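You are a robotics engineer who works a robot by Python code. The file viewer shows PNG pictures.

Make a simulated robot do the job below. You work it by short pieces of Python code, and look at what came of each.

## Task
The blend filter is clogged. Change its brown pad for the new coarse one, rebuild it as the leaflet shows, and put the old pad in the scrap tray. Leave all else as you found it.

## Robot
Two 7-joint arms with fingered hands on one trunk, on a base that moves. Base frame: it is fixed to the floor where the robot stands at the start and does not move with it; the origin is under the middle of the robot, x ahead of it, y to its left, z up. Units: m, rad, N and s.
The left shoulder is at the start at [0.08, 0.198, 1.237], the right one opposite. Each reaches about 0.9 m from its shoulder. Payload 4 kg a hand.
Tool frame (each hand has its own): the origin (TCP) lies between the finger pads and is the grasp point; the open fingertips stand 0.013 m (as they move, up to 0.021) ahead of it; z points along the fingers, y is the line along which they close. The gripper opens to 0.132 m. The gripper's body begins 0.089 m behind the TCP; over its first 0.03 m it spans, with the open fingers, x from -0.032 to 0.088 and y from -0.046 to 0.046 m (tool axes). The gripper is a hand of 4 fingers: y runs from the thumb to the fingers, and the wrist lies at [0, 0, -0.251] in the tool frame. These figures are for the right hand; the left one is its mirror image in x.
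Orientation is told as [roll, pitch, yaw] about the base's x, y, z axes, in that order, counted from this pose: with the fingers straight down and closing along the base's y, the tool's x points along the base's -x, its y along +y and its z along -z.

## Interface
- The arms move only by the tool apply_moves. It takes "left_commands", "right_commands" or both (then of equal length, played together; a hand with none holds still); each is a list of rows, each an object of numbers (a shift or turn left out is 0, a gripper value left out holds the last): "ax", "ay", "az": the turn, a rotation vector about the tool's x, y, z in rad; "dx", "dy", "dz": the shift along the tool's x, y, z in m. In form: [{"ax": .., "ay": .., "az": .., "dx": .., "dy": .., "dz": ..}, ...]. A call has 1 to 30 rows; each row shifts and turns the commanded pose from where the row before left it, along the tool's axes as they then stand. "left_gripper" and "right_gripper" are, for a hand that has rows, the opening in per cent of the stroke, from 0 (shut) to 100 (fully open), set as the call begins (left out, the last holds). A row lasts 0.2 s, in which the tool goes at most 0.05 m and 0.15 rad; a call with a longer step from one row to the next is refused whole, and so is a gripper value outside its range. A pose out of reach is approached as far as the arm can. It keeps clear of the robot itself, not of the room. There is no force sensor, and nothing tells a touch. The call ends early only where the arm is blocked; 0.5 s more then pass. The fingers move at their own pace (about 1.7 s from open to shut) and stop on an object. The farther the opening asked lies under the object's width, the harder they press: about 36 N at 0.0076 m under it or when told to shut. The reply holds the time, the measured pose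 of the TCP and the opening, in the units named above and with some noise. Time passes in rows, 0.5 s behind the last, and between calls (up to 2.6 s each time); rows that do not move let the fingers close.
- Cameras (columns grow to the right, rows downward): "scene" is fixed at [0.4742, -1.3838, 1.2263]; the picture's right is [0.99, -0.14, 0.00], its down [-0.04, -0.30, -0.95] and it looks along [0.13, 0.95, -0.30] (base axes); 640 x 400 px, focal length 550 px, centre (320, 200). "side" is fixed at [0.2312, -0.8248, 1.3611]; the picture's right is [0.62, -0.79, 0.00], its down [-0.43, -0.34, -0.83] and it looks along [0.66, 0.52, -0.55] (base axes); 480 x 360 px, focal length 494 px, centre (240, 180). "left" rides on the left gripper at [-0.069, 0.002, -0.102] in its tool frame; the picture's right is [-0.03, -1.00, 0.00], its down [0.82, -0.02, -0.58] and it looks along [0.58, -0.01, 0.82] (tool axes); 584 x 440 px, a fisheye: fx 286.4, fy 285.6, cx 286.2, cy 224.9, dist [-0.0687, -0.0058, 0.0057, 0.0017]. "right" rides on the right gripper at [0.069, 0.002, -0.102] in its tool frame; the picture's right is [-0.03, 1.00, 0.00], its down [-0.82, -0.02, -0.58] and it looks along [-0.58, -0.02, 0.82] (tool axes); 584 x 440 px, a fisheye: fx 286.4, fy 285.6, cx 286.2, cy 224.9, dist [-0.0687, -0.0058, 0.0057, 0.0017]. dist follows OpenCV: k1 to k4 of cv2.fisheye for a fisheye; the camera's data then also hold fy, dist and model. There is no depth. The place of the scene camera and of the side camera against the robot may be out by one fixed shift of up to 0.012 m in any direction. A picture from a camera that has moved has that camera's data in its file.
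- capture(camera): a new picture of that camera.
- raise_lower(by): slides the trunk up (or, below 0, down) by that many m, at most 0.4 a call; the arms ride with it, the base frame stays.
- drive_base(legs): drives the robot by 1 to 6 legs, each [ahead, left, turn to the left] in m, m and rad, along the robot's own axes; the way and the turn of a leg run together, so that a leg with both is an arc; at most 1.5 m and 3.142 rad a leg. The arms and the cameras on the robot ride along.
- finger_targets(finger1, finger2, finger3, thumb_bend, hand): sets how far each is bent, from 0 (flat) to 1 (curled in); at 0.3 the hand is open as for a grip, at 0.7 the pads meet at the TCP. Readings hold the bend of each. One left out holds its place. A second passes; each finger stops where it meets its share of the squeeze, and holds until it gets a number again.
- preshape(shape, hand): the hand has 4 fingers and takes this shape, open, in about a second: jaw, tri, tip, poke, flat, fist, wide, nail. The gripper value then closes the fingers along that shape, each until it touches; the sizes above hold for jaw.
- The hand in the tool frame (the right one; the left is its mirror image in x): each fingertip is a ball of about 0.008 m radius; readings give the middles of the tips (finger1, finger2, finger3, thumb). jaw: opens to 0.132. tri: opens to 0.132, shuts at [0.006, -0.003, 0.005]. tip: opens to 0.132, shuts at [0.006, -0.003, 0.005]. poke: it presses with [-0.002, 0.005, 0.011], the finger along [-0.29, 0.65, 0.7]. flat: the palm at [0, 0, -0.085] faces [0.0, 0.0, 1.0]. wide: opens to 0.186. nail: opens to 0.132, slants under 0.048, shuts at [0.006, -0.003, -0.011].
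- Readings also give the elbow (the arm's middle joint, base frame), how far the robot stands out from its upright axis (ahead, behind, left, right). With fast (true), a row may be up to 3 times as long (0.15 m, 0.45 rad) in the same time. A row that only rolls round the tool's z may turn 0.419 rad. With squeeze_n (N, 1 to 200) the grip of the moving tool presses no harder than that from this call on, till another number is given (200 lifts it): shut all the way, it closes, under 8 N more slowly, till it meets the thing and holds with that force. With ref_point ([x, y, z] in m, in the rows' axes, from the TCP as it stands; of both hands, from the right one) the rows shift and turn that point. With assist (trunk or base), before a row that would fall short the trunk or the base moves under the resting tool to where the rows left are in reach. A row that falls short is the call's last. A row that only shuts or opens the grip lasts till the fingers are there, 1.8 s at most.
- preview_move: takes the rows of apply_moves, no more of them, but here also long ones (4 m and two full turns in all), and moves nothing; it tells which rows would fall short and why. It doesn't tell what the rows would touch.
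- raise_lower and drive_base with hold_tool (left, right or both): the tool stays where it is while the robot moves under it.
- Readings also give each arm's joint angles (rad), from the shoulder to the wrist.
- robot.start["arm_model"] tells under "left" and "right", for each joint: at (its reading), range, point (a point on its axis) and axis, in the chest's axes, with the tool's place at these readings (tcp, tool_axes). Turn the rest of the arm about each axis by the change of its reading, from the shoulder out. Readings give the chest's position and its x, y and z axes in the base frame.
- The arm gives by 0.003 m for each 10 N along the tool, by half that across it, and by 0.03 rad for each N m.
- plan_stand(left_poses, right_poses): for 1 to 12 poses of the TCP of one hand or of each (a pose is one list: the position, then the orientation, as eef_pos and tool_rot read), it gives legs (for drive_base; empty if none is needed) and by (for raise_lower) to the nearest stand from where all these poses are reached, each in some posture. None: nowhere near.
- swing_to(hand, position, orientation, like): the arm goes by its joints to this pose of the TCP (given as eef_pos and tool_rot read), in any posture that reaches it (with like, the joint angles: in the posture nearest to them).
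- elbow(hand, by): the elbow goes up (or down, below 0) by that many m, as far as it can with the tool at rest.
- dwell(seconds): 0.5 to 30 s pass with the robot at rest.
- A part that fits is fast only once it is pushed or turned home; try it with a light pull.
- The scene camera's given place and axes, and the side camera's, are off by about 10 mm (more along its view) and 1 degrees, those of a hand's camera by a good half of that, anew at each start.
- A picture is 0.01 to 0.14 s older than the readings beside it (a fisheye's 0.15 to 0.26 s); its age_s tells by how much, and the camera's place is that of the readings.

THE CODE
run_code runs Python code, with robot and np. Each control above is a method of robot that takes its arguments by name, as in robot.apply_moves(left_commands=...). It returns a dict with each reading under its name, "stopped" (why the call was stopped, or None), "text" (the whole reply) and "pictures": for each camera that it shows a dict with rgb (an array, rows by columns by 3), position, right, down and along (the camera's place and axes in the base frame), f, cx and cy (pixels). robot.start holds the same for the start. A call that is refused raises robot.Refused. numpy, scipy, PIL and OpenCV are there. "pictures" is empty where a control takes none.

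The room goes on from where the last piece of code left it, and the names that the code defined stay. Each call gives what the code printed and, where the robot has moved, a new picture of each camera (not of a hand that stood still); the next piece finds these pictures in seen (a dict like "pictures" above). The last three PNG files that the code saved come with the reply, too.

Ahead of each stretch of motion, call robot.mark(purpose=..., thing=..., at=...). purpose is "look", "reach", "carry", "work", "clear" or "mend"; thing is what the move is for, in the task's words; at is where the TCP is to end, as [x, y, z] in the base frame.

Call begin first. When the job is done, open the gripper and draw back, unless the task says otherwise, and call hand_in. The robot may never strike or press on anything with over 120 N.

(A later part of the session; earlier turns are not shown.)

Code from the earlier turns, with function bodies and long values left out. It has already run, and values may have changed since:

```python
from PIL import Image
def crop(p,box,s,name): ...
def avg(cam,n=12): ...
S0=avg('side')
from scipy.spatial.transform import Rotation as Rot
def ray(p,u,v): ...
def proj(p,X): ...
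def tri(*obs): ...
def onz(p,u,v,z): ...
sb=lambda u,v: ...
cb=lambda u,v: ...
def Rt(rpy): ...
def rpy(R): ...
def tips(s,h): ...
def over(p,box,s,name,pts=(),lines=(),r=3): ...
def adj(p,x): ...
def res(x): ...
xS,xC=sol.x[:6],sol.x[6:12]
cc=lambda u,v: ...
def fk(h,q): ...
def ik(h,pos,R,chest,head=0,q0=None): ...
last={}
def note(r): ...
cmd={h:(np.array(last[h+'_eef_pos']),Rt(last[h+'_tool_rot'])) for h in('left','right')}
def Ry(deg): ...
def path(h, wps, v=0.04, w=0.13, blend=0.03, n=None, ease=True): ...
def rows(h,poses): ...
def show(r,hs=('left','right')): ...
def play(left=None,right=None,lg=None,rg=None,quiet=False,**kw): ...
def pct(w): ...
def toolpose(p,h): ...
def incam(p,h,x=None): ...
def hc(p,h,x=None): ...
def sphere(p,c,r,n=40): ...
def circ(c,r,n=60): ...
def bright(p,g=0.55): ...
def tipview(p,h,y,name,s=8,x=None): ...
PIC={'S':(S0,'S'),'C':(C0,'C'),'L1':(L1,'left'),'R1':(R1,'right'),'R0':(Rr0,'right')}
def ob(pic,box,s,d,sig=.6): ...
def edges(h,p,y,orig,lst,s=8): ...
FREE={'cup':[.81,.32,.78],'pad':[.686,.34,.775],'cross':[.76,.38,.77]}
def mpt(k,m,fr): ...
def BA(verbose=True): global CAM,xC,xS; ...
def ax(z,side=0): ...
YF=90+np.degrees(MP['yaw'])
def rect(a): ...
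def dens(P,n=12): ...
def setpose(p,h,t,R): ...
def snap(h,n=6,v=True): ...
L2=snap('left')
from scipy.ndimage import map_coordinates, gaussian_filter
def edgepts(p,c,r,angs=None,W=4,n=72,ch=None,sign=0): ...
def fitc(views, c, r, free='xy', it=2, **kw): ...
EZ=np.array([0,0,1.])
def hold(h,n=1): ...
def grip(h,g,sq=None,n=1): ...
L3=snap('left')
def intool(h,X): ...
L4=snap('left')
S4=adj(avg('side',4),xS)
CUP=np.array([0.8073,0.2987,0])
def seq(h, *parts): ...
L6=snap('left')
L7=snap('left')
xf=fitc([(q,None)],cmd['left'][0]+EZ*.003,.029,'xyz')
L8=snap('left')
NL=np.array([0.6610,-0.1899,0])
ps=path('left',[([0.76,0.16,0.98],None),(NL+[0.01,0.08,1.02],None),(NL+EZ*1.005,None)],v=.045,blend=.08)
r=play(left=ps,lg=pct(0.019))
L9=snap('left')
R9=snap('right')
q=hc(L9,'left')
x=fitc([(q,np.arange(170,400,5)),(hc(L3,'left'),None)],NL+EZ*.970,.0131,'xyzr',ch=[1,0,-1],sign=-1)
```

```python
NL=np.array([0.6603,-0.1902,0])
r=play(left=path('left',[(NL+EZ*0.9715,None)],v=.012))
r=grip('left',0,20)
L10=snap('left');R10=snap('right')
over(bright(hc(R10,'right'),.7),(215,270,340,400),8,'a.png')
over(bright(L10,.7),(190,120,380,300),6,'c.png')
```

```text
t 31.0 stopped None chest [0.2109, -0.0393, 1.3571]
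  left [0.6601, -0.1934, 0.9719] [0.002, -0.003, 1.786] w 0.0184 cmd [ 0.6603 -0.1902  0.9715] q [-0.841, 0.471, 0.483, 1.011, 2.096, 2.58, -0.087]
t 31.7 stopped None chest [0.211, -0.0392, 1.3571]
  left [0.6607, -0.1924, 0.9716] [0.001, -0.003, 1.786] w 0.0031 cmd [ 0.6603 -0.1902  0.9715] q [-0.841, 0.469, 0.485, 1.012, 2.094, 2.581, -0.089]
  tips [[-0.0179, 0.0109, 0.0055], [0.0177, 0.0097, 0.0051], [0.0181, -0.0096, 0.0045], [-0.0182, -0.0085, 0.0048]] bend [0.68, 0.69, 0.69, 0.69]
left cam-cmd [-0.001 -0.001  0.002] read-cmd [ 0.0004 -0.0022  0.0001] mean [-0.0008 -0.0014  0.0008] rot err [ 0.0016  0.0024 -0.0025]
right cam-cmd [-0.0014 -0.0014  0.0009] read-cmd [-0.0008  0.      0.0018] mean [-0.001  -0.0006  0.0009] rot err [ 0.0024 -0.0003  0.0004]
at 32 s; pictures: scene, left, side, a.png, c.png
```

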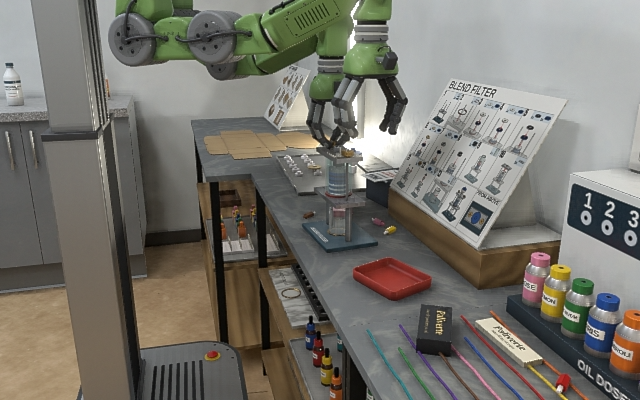

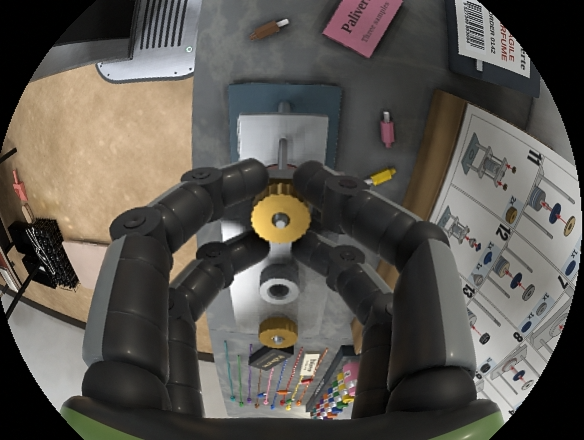

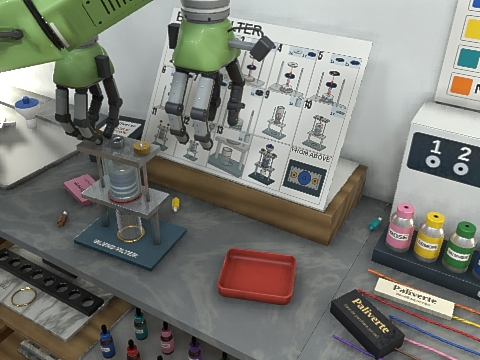

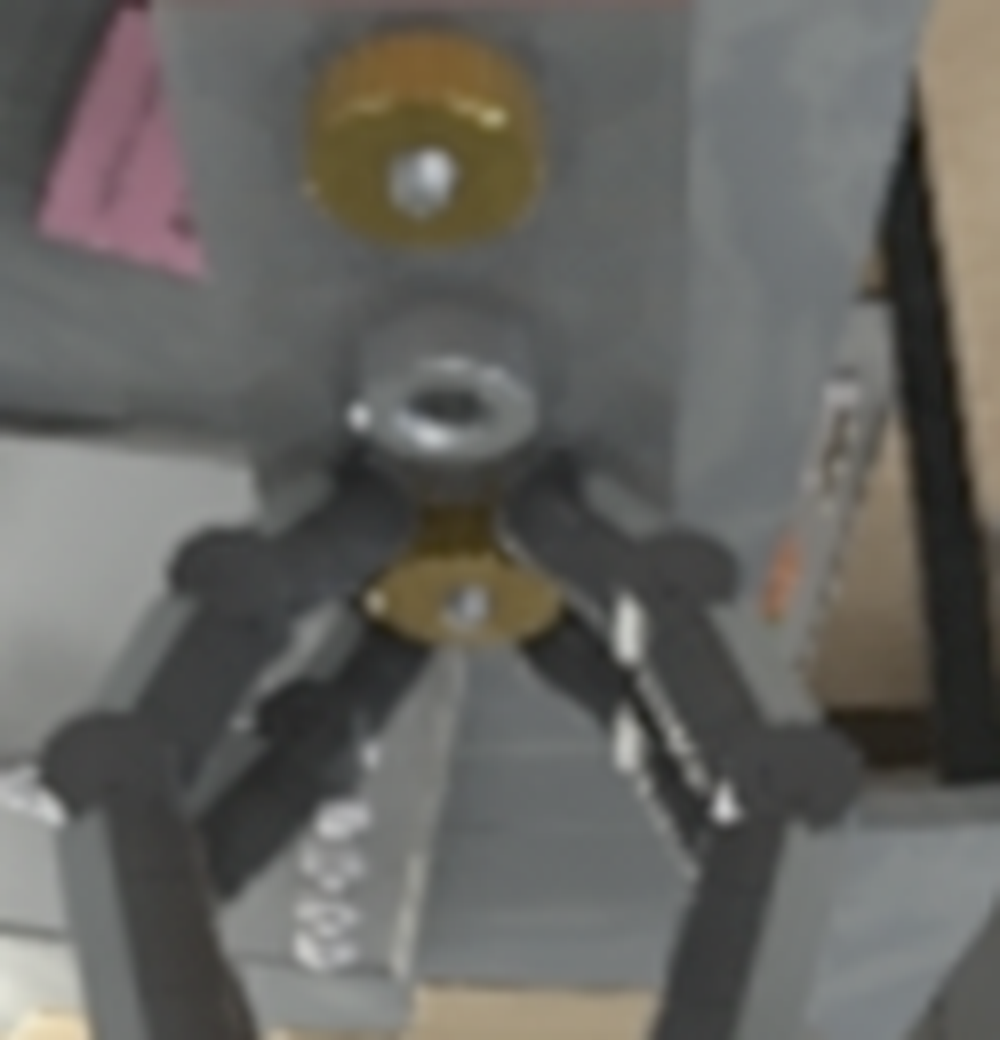

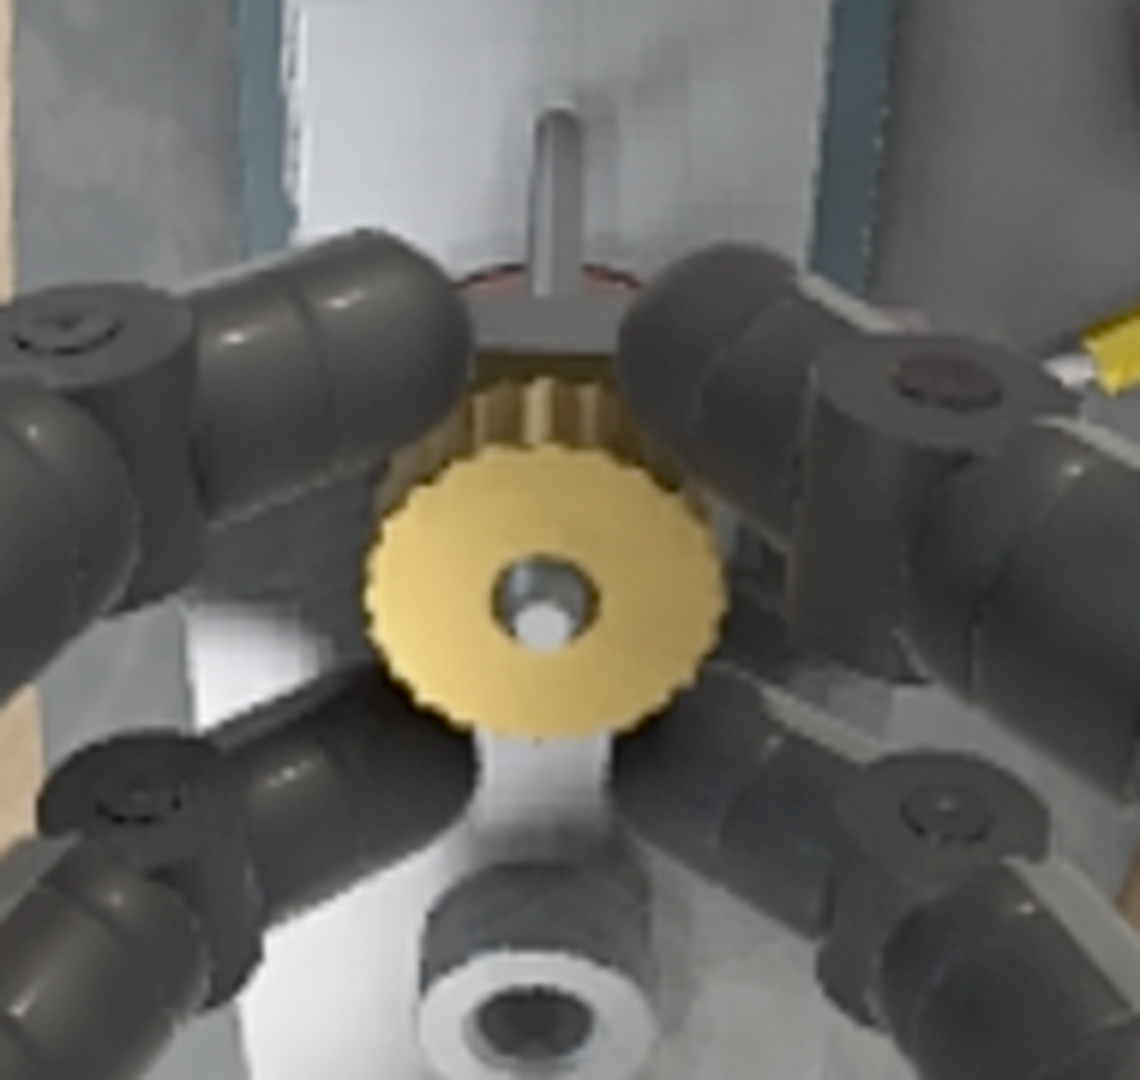

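```python
def yaw(h): return np.degrees(rpy(cmd[h][1])[2])
def turn(h,deg,dz=0,step=.3,to=None):
    p,R=cmd[h];N=max(1,int(np.ceil(abs(np.radians(deg))/step+.8)));wt=np.ones(N)
    if N>=3: wt[0]=wt[-1]=.6
    u=np.cumsum(wt)/wt.sum();d=EZ*dz if to is None else np.array(to)-p
    return [(p+d*s,Rot.from_euler('z',deg*s,degrees=True).as_matrix()@R) for s in u]
robot.mark(purpose='work',thing='left brass nut',at=(NL+EZ*0.972).tolist())
r=play(left=turn('left',50,0.0003,step=.14))
L11=snap('left');R11=snap('right')
def side2(ps,box,s,name,g=.7):
    ims=[over(bright(p,g),box,s,None) for p in ps];W=Image.new('RGB',(sum(i.width for i in ims),ims[0].height));x=0
    for i in ims: W.paste(i,(x,0));x+=i.width
    W.save(name)
side2([L10,L11],(235,170,325,260),8,'a.png');side2([R10,R11],(220,140,330,390),4,'b.png')
```

```text
t 33.8 stopped None chest [0.2112, -0.0395, 1.357]
  left [0.6602, -0.1924, 0.9713] [0.0, -0.005, 2.662] w 0.0001 cmd [ 0.6603 -0.1902  0.9718] q [-0.841, 0.527, 0.34, 1.127, 2.033, 2.655, 0.724]
left cam-cmd [-0.0018 -0.0009  0.0002] read-cmd [-0.0001 -0.0022 -0.0005] mean [-0.0009 -0.0013  0.0006] rot err [ 0.001   0.0043 -0.0001]
right cam-cmd [-0.0014 -0.0016  0.0009] read-cmd [-0.0008 -0.0002  0.0017] mean [-0.001  -0.0007  0.0009] rot err [ 0.0034 -0.      0.0004]
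at 34 s; pictures: scene, left, side, a.png, b.png
```

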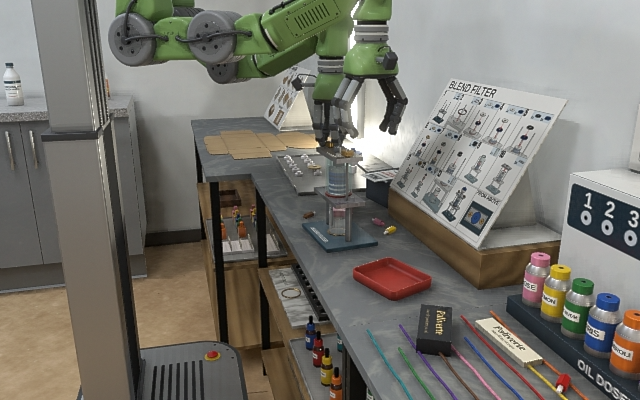

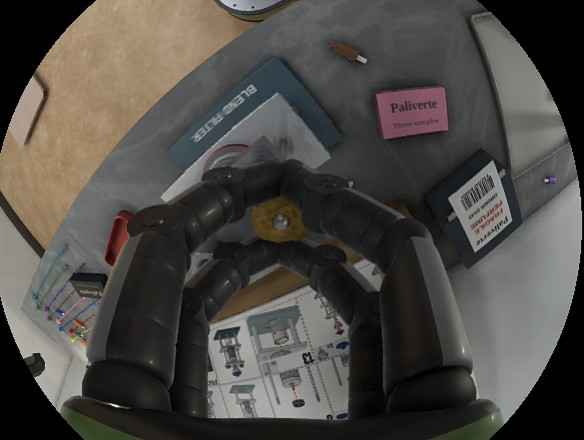

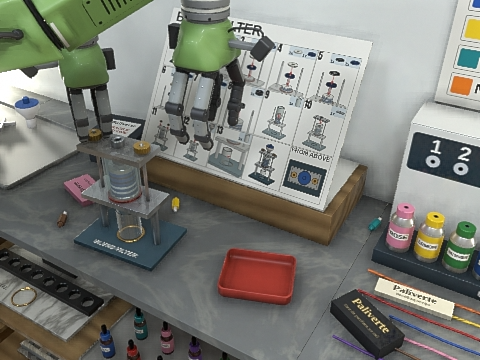

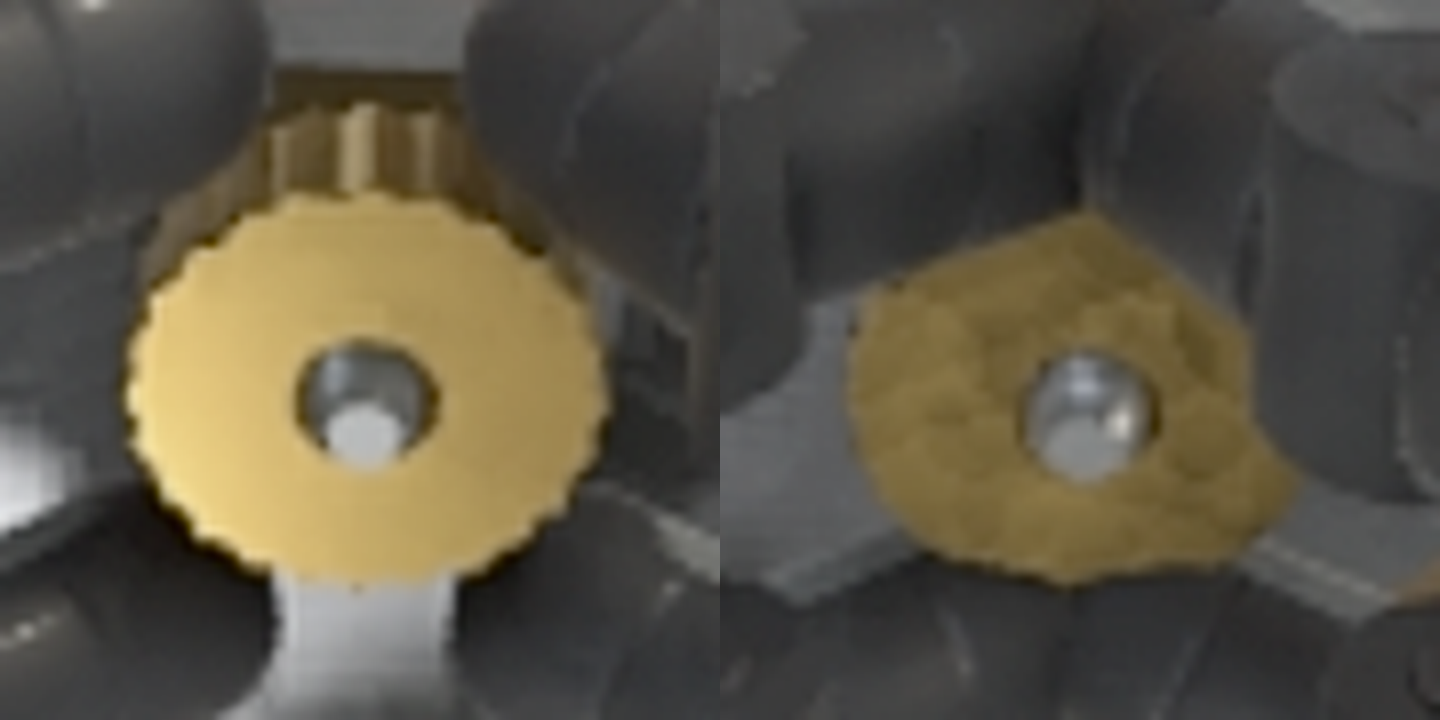

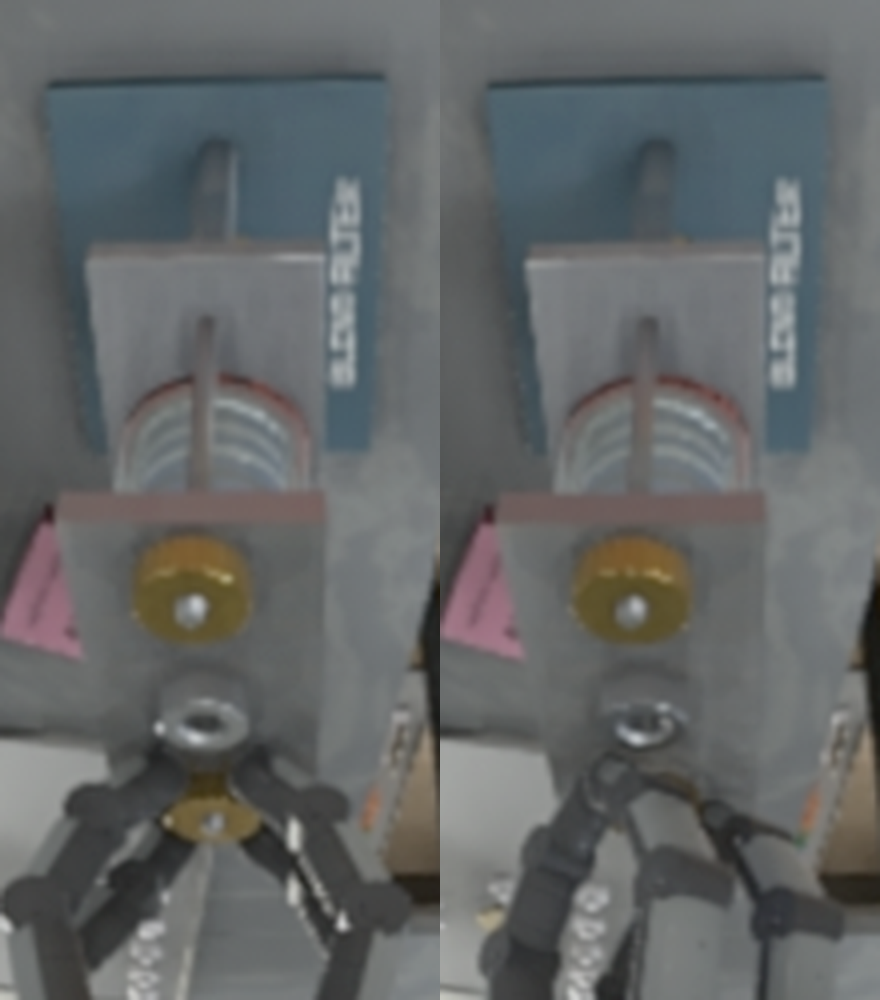

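```python
print(last['left_fingertips'],last['left_bend'])
q=incam(bright(L11,.6),'left')
over(q,(190,130,380,300),6,'a.png',lines=[sphere(q,np.array(c),.008) for c in last['left_fingertips']]+[circ([0,0,.0015],.013)])
over(bright(adj(avg('side',8),xS),.7),(65,100,135,160),14,'b.png')
over(bright(adj(avg('scene',8),xC),.7),(305,120,365,170),16,'c.png')
```

```text
[[-0.0185, 0.0041, 0.0039], [0.0185, 0.0045, 0.0052], [0.0179, -0.0033, 0.0041], [-0.0196, -0.004, 0.0044]] [0.72, 0.72, 0.72, 0.7]
at 34 s; pictures: a.png, b.png, c.png
```

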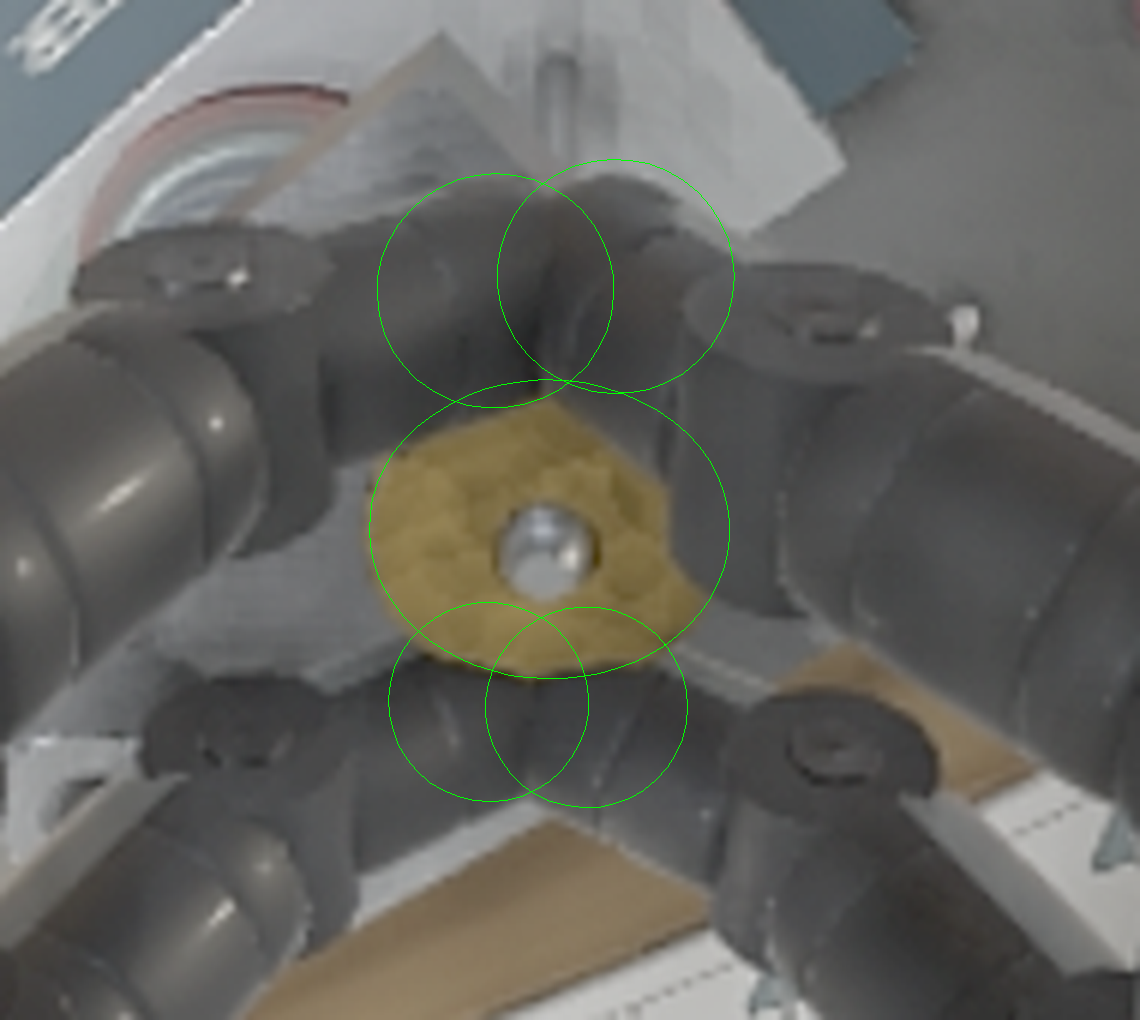

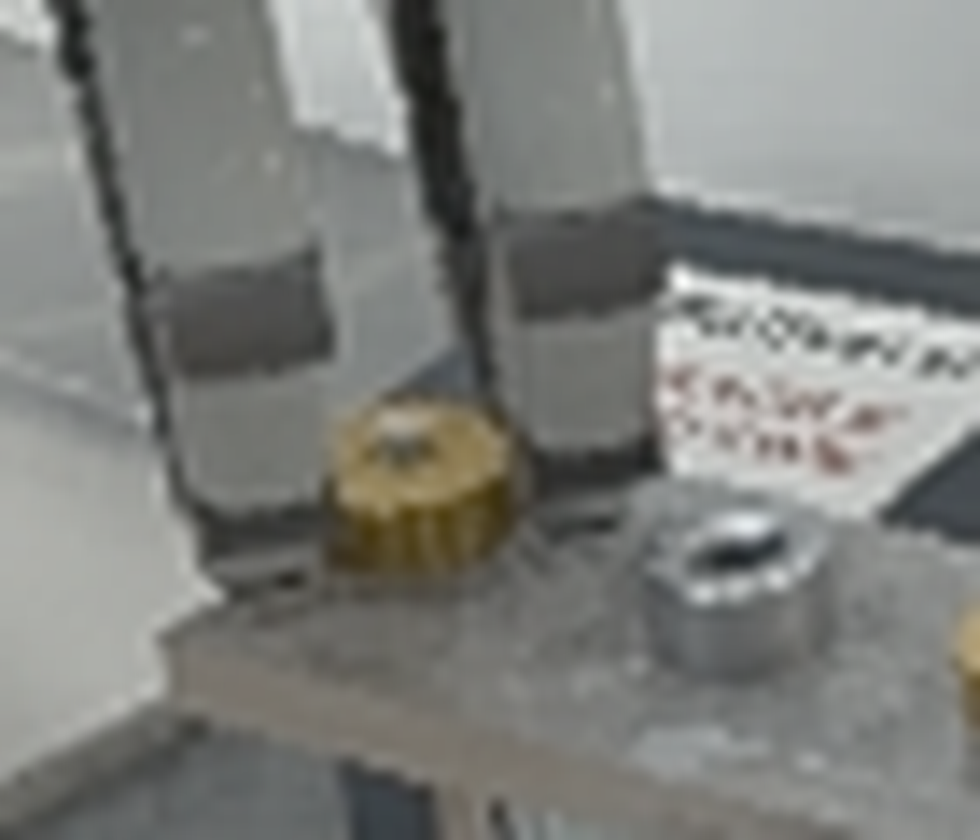

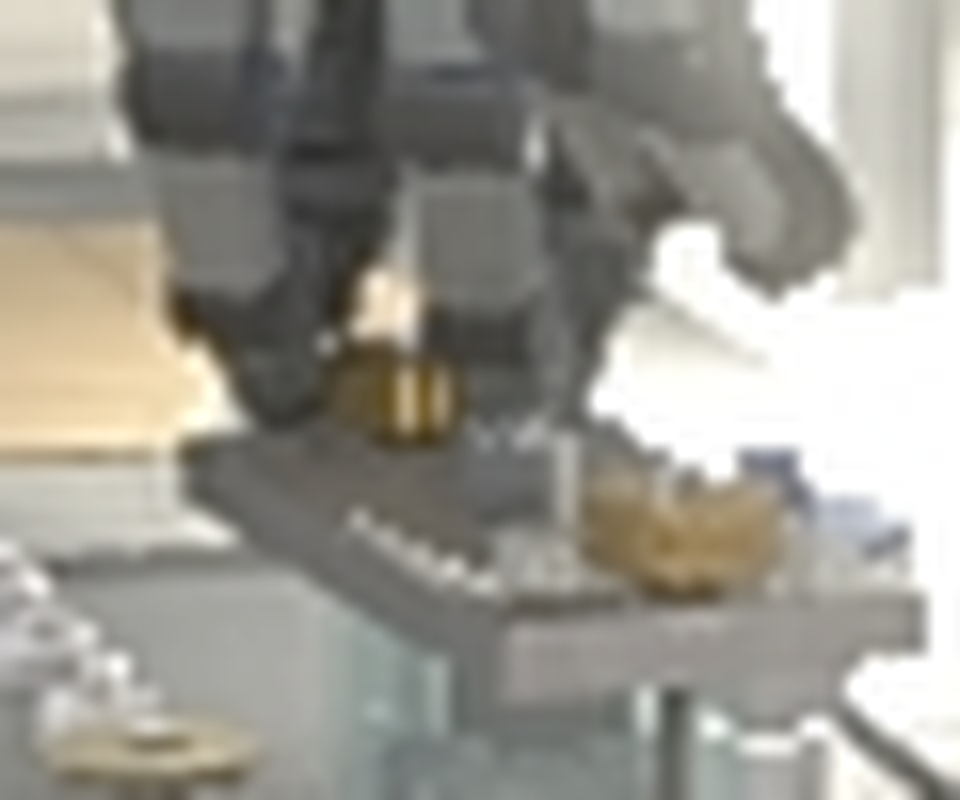

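```python
r=play(left=turn('left',115,0.0007,step=.25));print(r['left_fingertips'])
L12=snap('left');R12=snap('right')
side2([L11,L12],(235,170,325,260),8,'a.png');side2([R10,R12],(235,310,310,385),9,'b.png')
over(bright(adj(avg('side',8),xS),.7),(65,100,135,160),14,'c.png')
```

```text
t 36.1 stopped None chest [0.2113, -0.0394, 1.3571]
  left [0.6602, -0.1926, 0.972] [-0.002, 0.003, -1.614] w 0.0001 cmd [ 0.6603 -0.1902  0.9725] q [-0.843, 0.665, 0.04, 1.328, 1.93, 2.766, 2.632]
[[-0.0187, 0.0036, 0.0033], [0.0182, 0.0063, 0.0057], [0.0189, 0.0, 0.0025], [-0.0196, -0.004, 0.0044]]
left cam-cmd [-0.0028 -0.0015  0.0013] read-cmd [-0.0001 -0.0024 -0.0005] mean [-0.0009 -0.0014  0.0006] rot err [ 0.0033  0.0011 -0.0015]
right cam-cmd [-0.0013 -0.0015  0.0009] read-cmd [-0.0007 -0.0001  0.0017] mean [-0.001  -0.0007  0.001 ] rot err [0.0034 0.     0.0004]
at 36 s; pictures: scene, left, side, a.png, b.png, c.png
```

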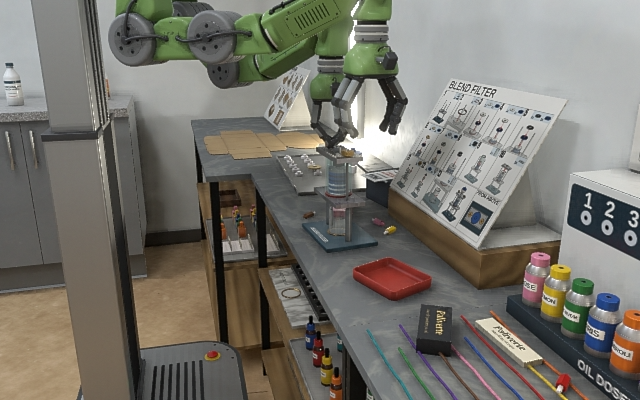

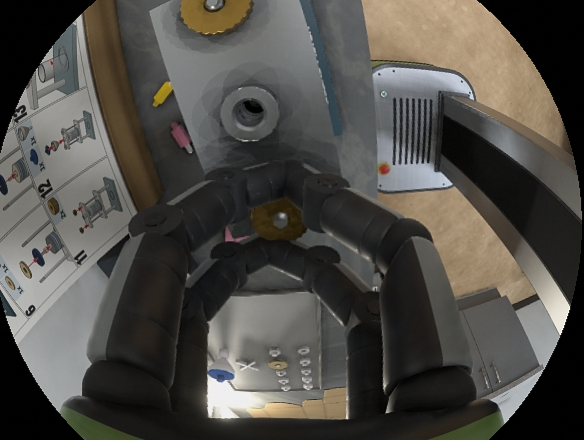

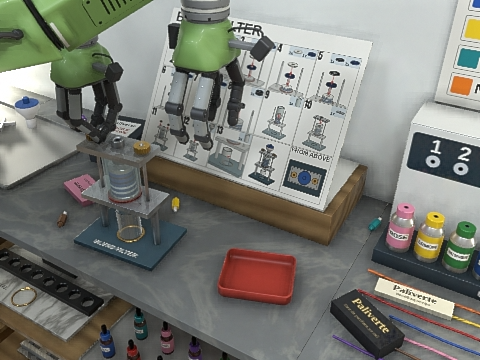

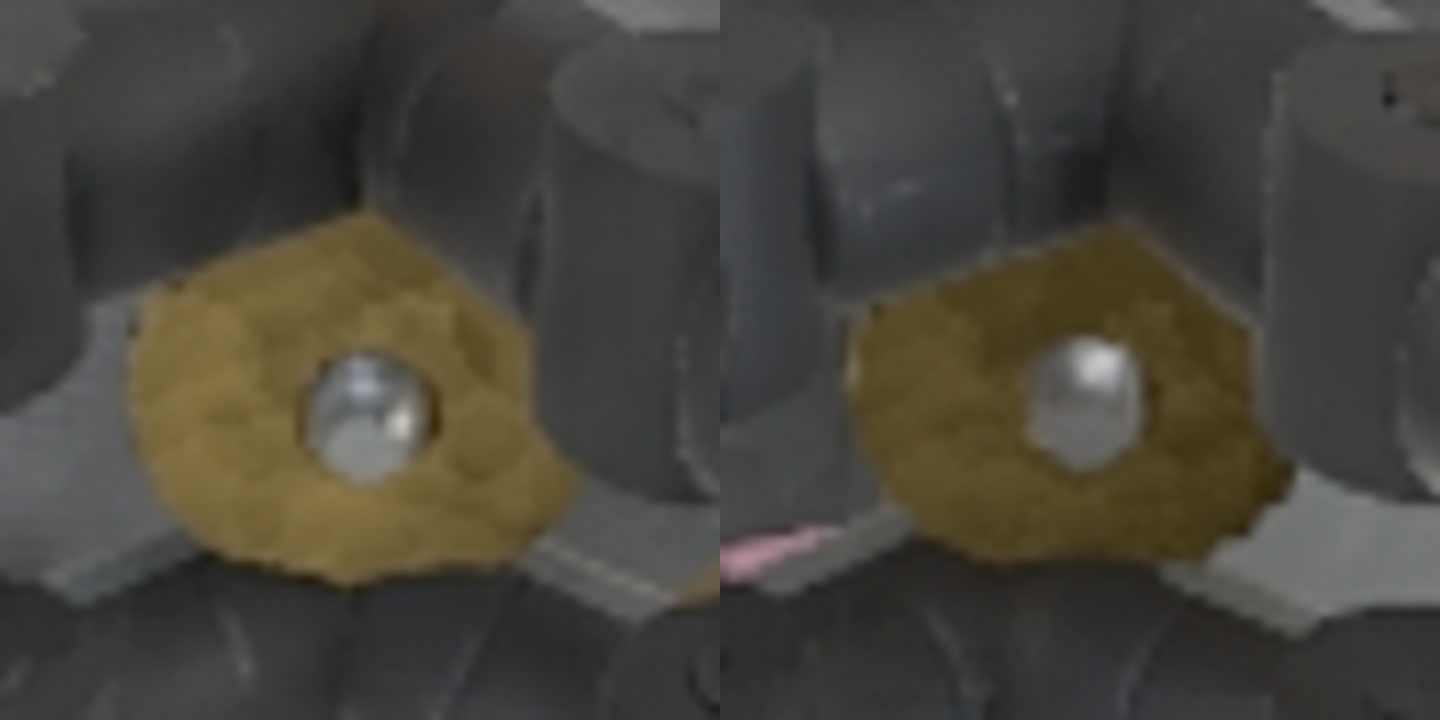

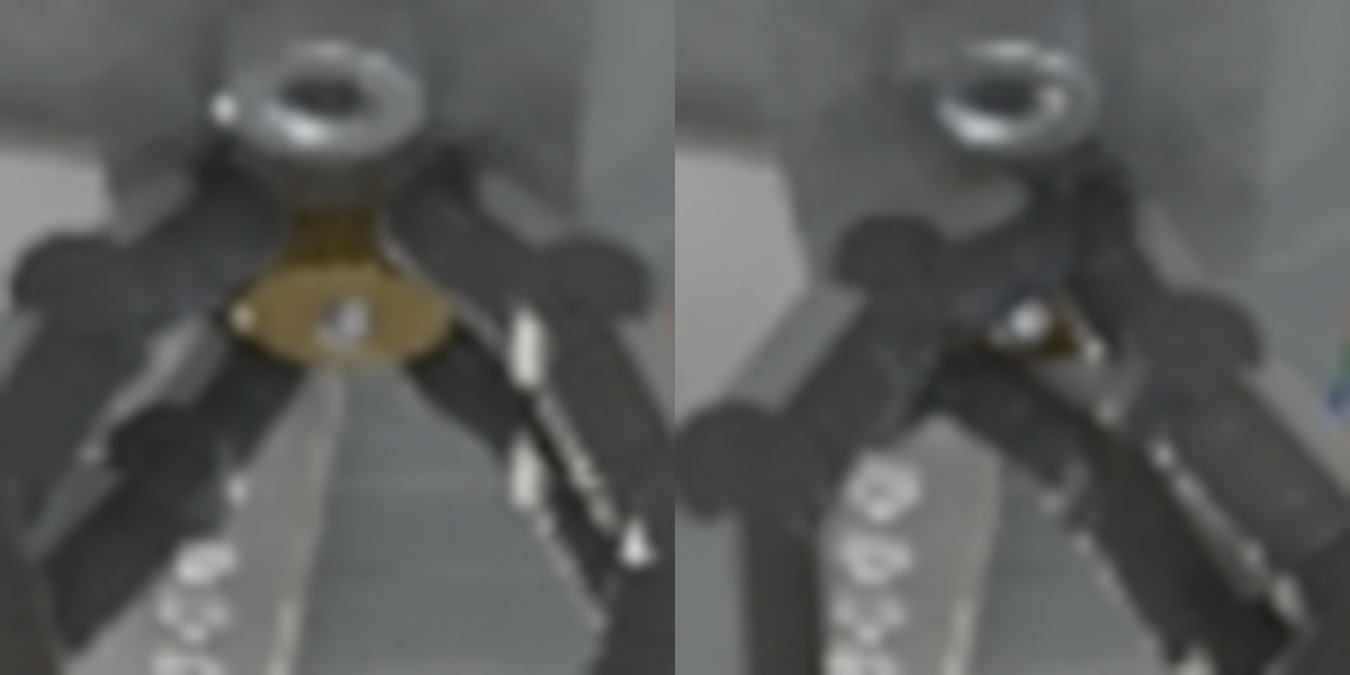

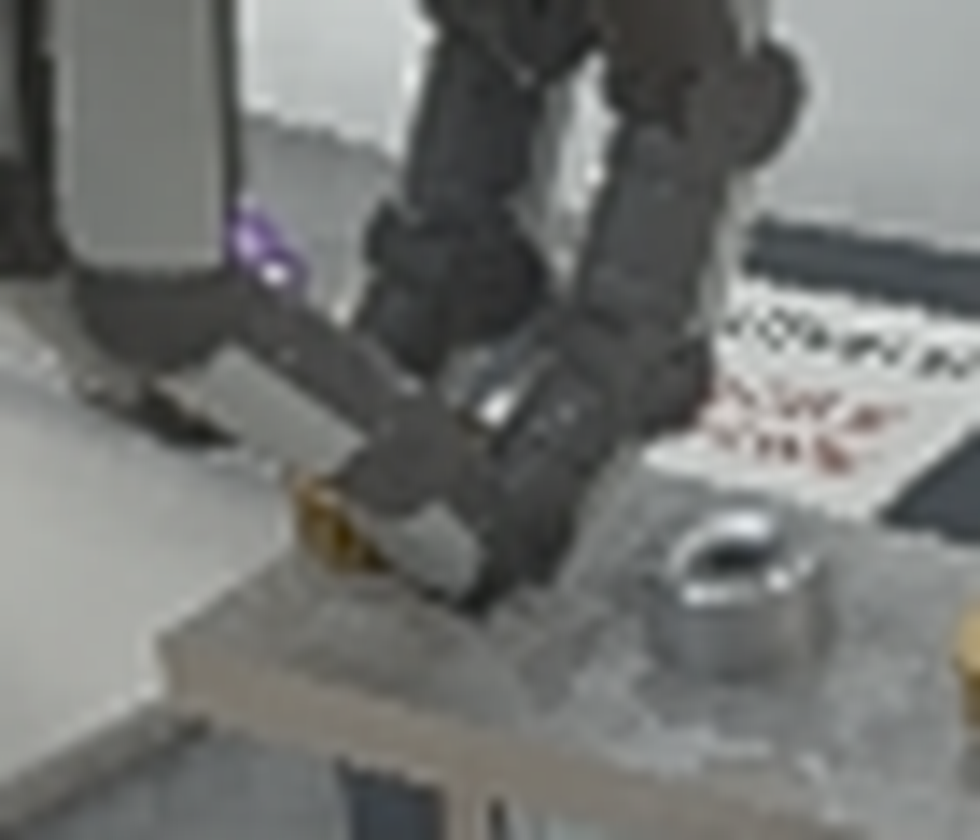

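```python
def unwrap(q,c,r0,r1,n=720,m=40):
    t=np.linspace(0,2*np.pi,n,endpoint=False);rr=np.linspace(r1,r0,m)
    X=np.array(c)+np.stack([np.outer(rr,np.cos(t)),np.outer(rr,np.sin(t)),np.zeros((m,n))],-1)
    uv=proj(q,X.reshape(-1,3));im=q['rgb'].astype(float)
    return np.stack([map_coordinates(im[...,k],[uv[:,1],uv[:,0]],order=3) for k in range(3)],-1).reshape(m,n,3)
outs=[]
for p in (L3,L10,L11,L12):
    q=hc(p,'left')
    U=unwrap(q,NL+EZ*.9704,.010,.016,n=1440,m=120);y=U[...,0]-U[...,2];y=np.clip(y/np.percentile(y,90),0,1)*255
    outs.append(y);outs.append(np.full((6,1440),128))
Image.fromarray(np.vstack(outs).astype(np.uint8)).save('a.png')
```

```text
at 36 s; pictures: a.png
```

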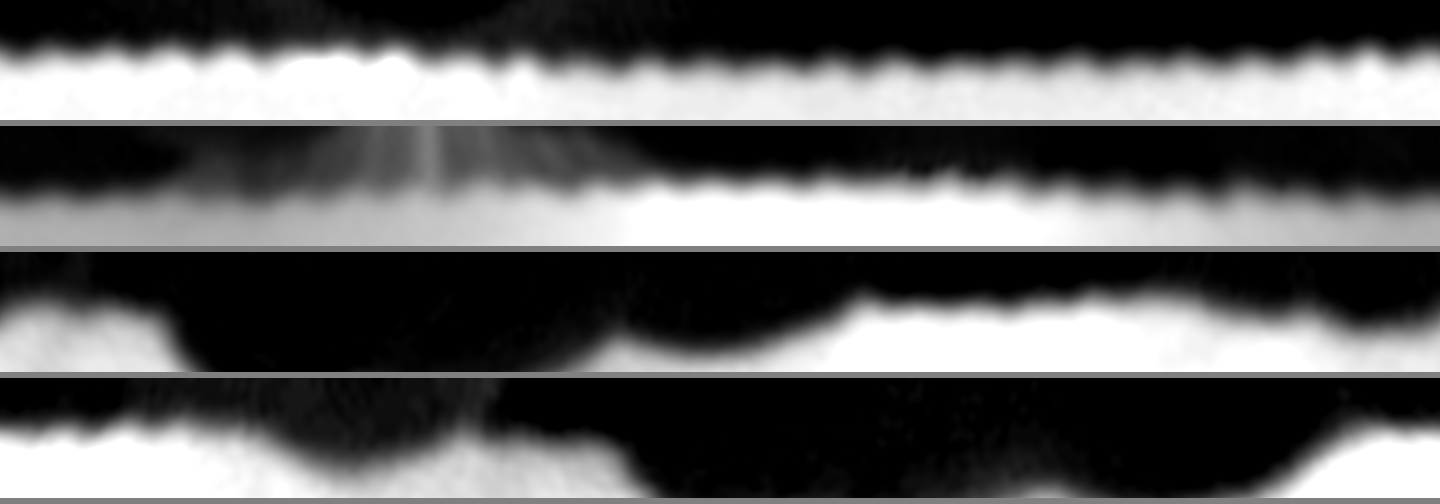

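```python
r=grip('left',pct(0.015))
L13=snap('left',v=False)
r=play(left=turn('left',-165,0,step=.4));print(r['left_fingertips'])
L14=snap('left');R14=snap('right')
side2([L10,L14],(235,170,325,260),8,'a.png',1);side2([R9,R14],(250,320,300,365),14,'b.png')
side2([S4,adj(avg('side',8),xS)],(75,115,115,150),18,'c.png')
```

```text
t 37.0 stopped None chest [0.2112, -0.0395, 1.357]
  left [0.659, -0.1922, 0.9721] [-0.001, 0.005, -1.621] w 0.0147 cmd [ 0.6603 -0.1902  0.9725] q [-0.843, 0.663, 0.04, 1.328, 1.932, 2.765, 2.63]
  tips [[-0.0177, 0.0151, 0.0052], [0.0184, 0.0152, 0.006], [0.0183, -0.0148, 0.0048], [-0.0195, -0.0146, 0.0056]] bend [0.66, 0.66, 0.66, 0.65]
t 39.1 stopped None chest [0.2112, -0.0393, 1.357]
  left [0.6592, -0.1911, 0.9726] [0.004, -0.005, 1.786] w 0.015 cmd [ 0.6603 -0.1902  0.9725] q [-0.841, 0.464, 0.499, 1.0, 2.089, 2.585, -0.094]
[[-0.0177, 0.0151, 0.0052], [0.0175, 0.0155, 0.0049], [0.0183, -0.0148, 0.0048], [-0.0195, -0.0146, 0.0056]]
left cam-cmd [-0.0013 -0.0003  0.0011] read-cmd [-0.0011 -0.0009  0.0001] mean [-0.0011 -0.0015  0.0006] rot err [ 0.0039  0.0056 -0.0029]
right cam-cmd [-0.0013 -0.0016  0.0009] read-cmd [-0.0007 -0.0001  0.0017] mean [-0.001  -0.0007  0.001 ] rot err [ 0.0034 -0.      0.0004]
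at 39 s; pictures: scene, left, side, a.png, b.png, c.png
```

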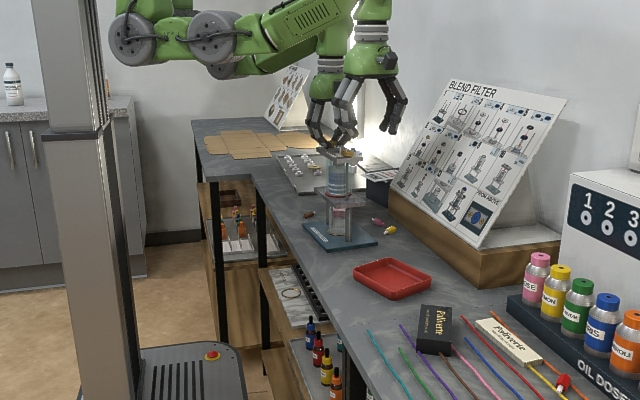

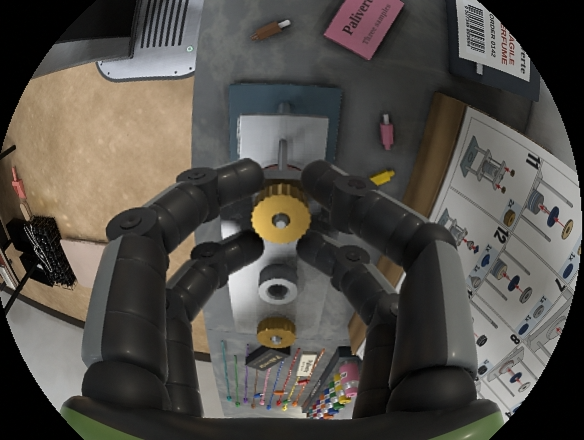

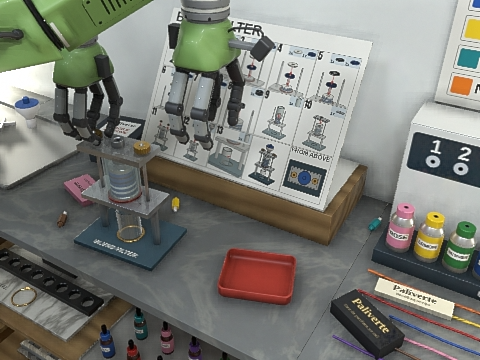

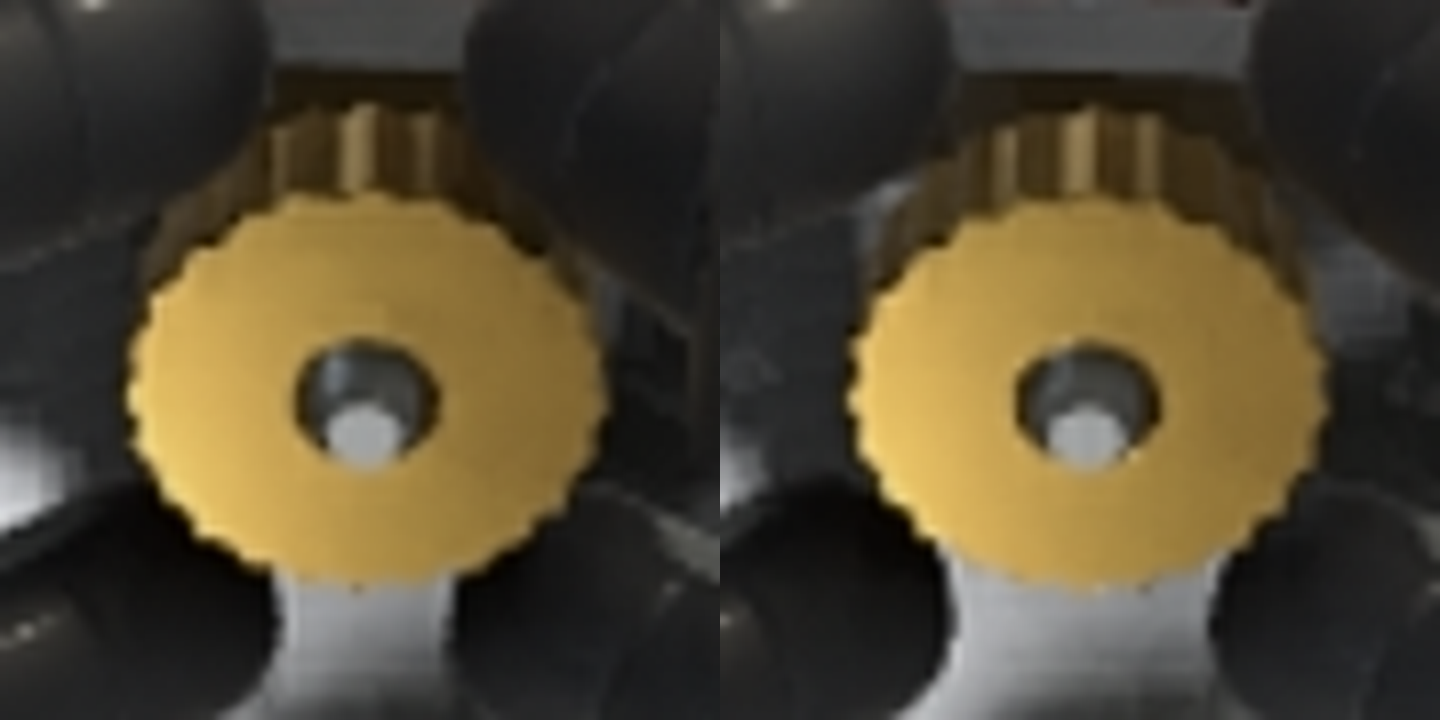

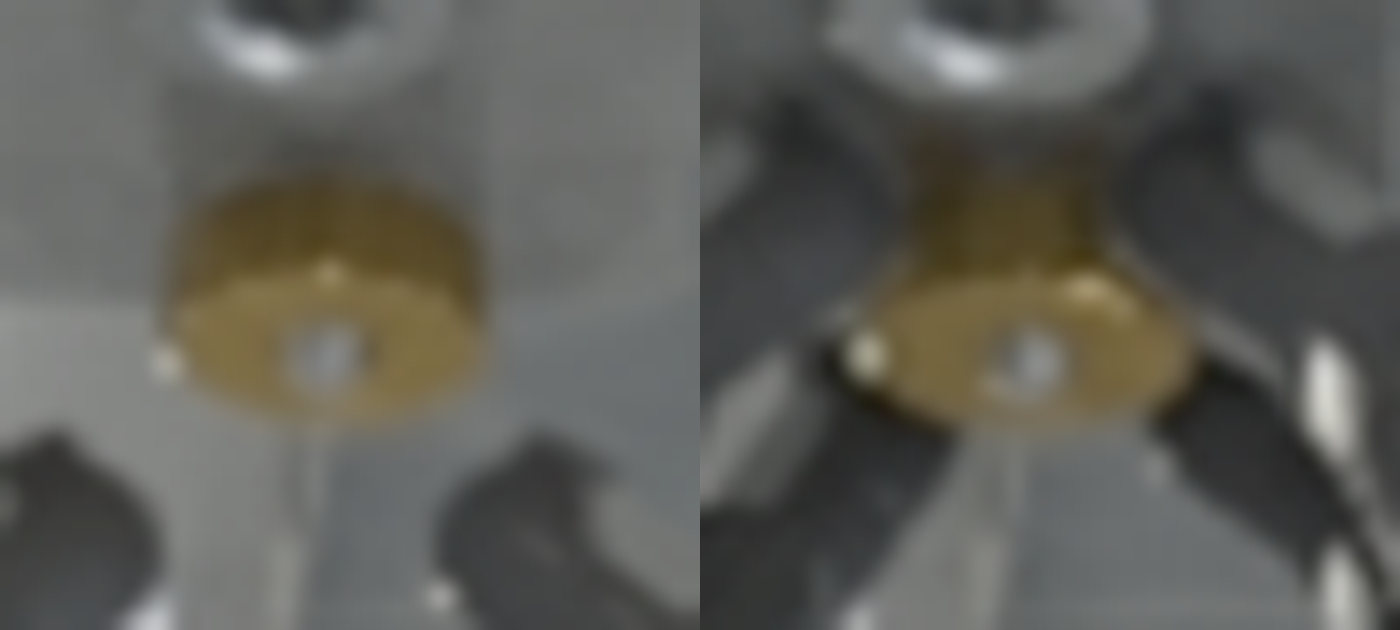

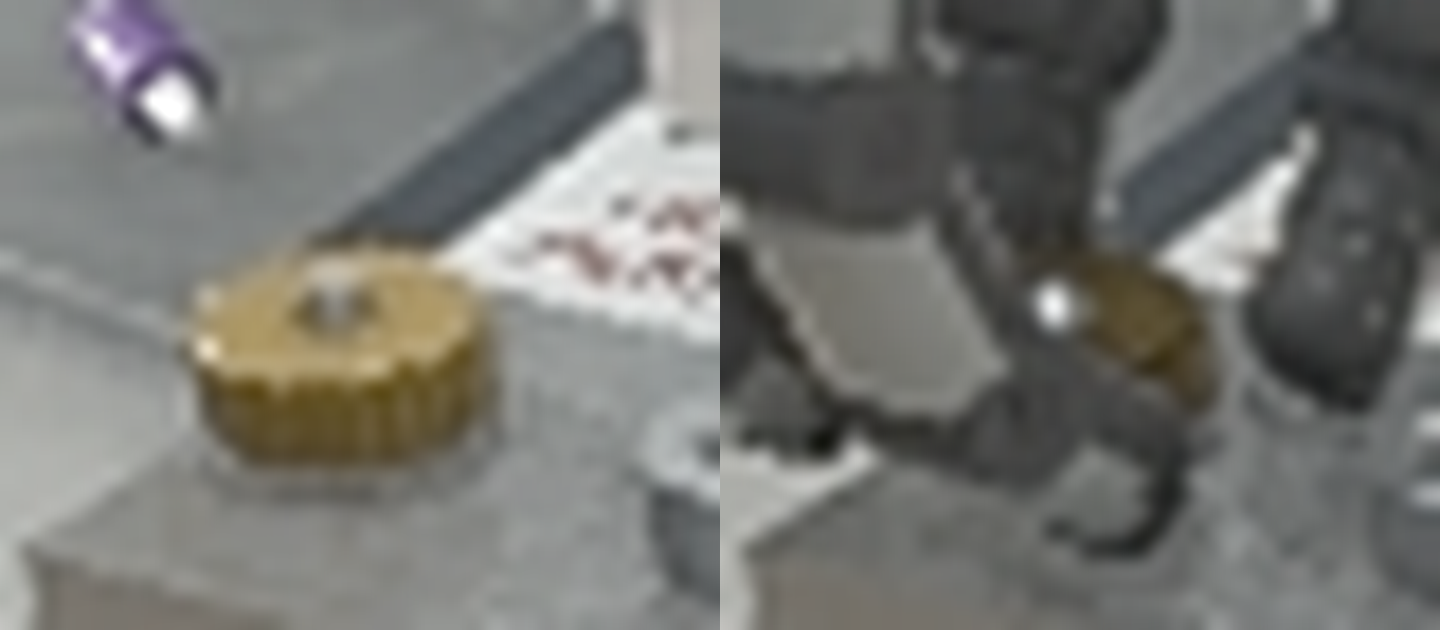

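```python
OFF={'left':np.array([0.018,0,0]),'right':np.array([-0.018,0,0])}
def ppose(h,c,y): R=Ry(y);return (np.array(c)-R@OFF[h],R)
def pcen(h): return cmd[h][0]+cmd[h][1]@OFF[h]
def pturn(h,deg,dz=0,step=.3,g=None,lift=0,to=None,**kw):
    # turns about the pinch point; lift: an arch on the way
    c=pcen(h);R=cmd[h][1];N=max(1,int(np.ceil(abs(np.radians(deg))/step+.8)));wt=np.ones(N)
    if N>=3: wt[0]=wt[-1]=.6
    u=np.cumsum(wt)/wt.sum();d=EZ*dz if to is None else np.array(to)-c
    ar=np.ones(N);ar[-1]=0
    poses=[(c+d*s+EZ*lift*a,Rot.from_euler('z',deg*s,degrees=True).as_matrix()@R) for s,a in zip(u,ar)]
    keep=cmd[h];cmd[h]=(c,R);rw=rows(h,poses);cmd[h]=keep
    a={h+'_commands':rw,'ref_point':OFF[h].tolist()}
    if g is not None: a[h+'_gripper']=float(g)
    r=note(robot.apply_moves(**a,**kw));cmd[h]=(poses[-1][0]-poses[-1][1]@OFF[h],poses[-1][1]);show(r,[h])
    if r['stopped']: print(r['text'])
    return r
q=hc(L14,'left');x=fitc([(q,np.arange(170,400,5))],NL+EZ*.9704,.013,'xy',ch=[1,0,-1],sign=-1)
q=hc(L10,'left');x=fitc([(q,np.arange(170,400,5))],NL+EZ*.9704,.013,'xy',ch=[1,0,-1],sign=-1)
robot.mark(purpose='mend',thing='left brass nut',at=ppose('left',NL+EZ*0.9715,YF)[0].tolist())
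ps=hold('left',2)+path('left',[ppose('left',NL+EZ*0.9715,YF)],v=.008)
r=play(left=ps,lg=pct(0.036))
r=grip('left',0,36,n=2)
L15=snap('left')
over(bright(L15,.7),(190,130,380,310),6,'c.png')
```

```text
fit [ 0.6601 -0.1908  0.9704  0.013 ] n 46 med 0.08
fit [ 0.6598 -0.19    0.9704  0.013 ] n 46 med 0.12
t 41.1 stopped None chest [0.2111, -0.0393, 1.3571]
  left [0.6562, -0.1753, 0.9728] [0.002, -0.002, 1.79] w 0.0358 cmd [ 0.6564 -0.1726  0.9715] q [-0.822, 0.384, 0.569, 1.035, 2.047, 2.634, -0.15]
t 46.5 stopped None chest [0.2117, -0.0398, 1.357]
  left [0.6554, -0.1733, 0.9704] [0.002, -0.004, 1.79] w 0.0072 cmd [ 0.6564 -0.1726  0.9715] q [-0.822, 0.386, 0.565, 1.033, 2.047, 2.634, -0.148]
  tips [[-0.018, 0.0061, 0.0035], [0.0175, 0.0167, 0.0034], [0.0177, -0.0167, 0.0035], [-0.0188, -0.0027, 0.0029]] bend [0.71, 0.65, 0.65, 0.73]
left cam-cmd [-0.0011 -0.0009 -0.0003] read-cmd [-0.001  -0.0007 -0.0011] mean [-0.0011 -0.0015  0.0004] rot err [0.0032 0.0033 0.0016]
at 47 s; pictures: scene, left, side, c.png
```

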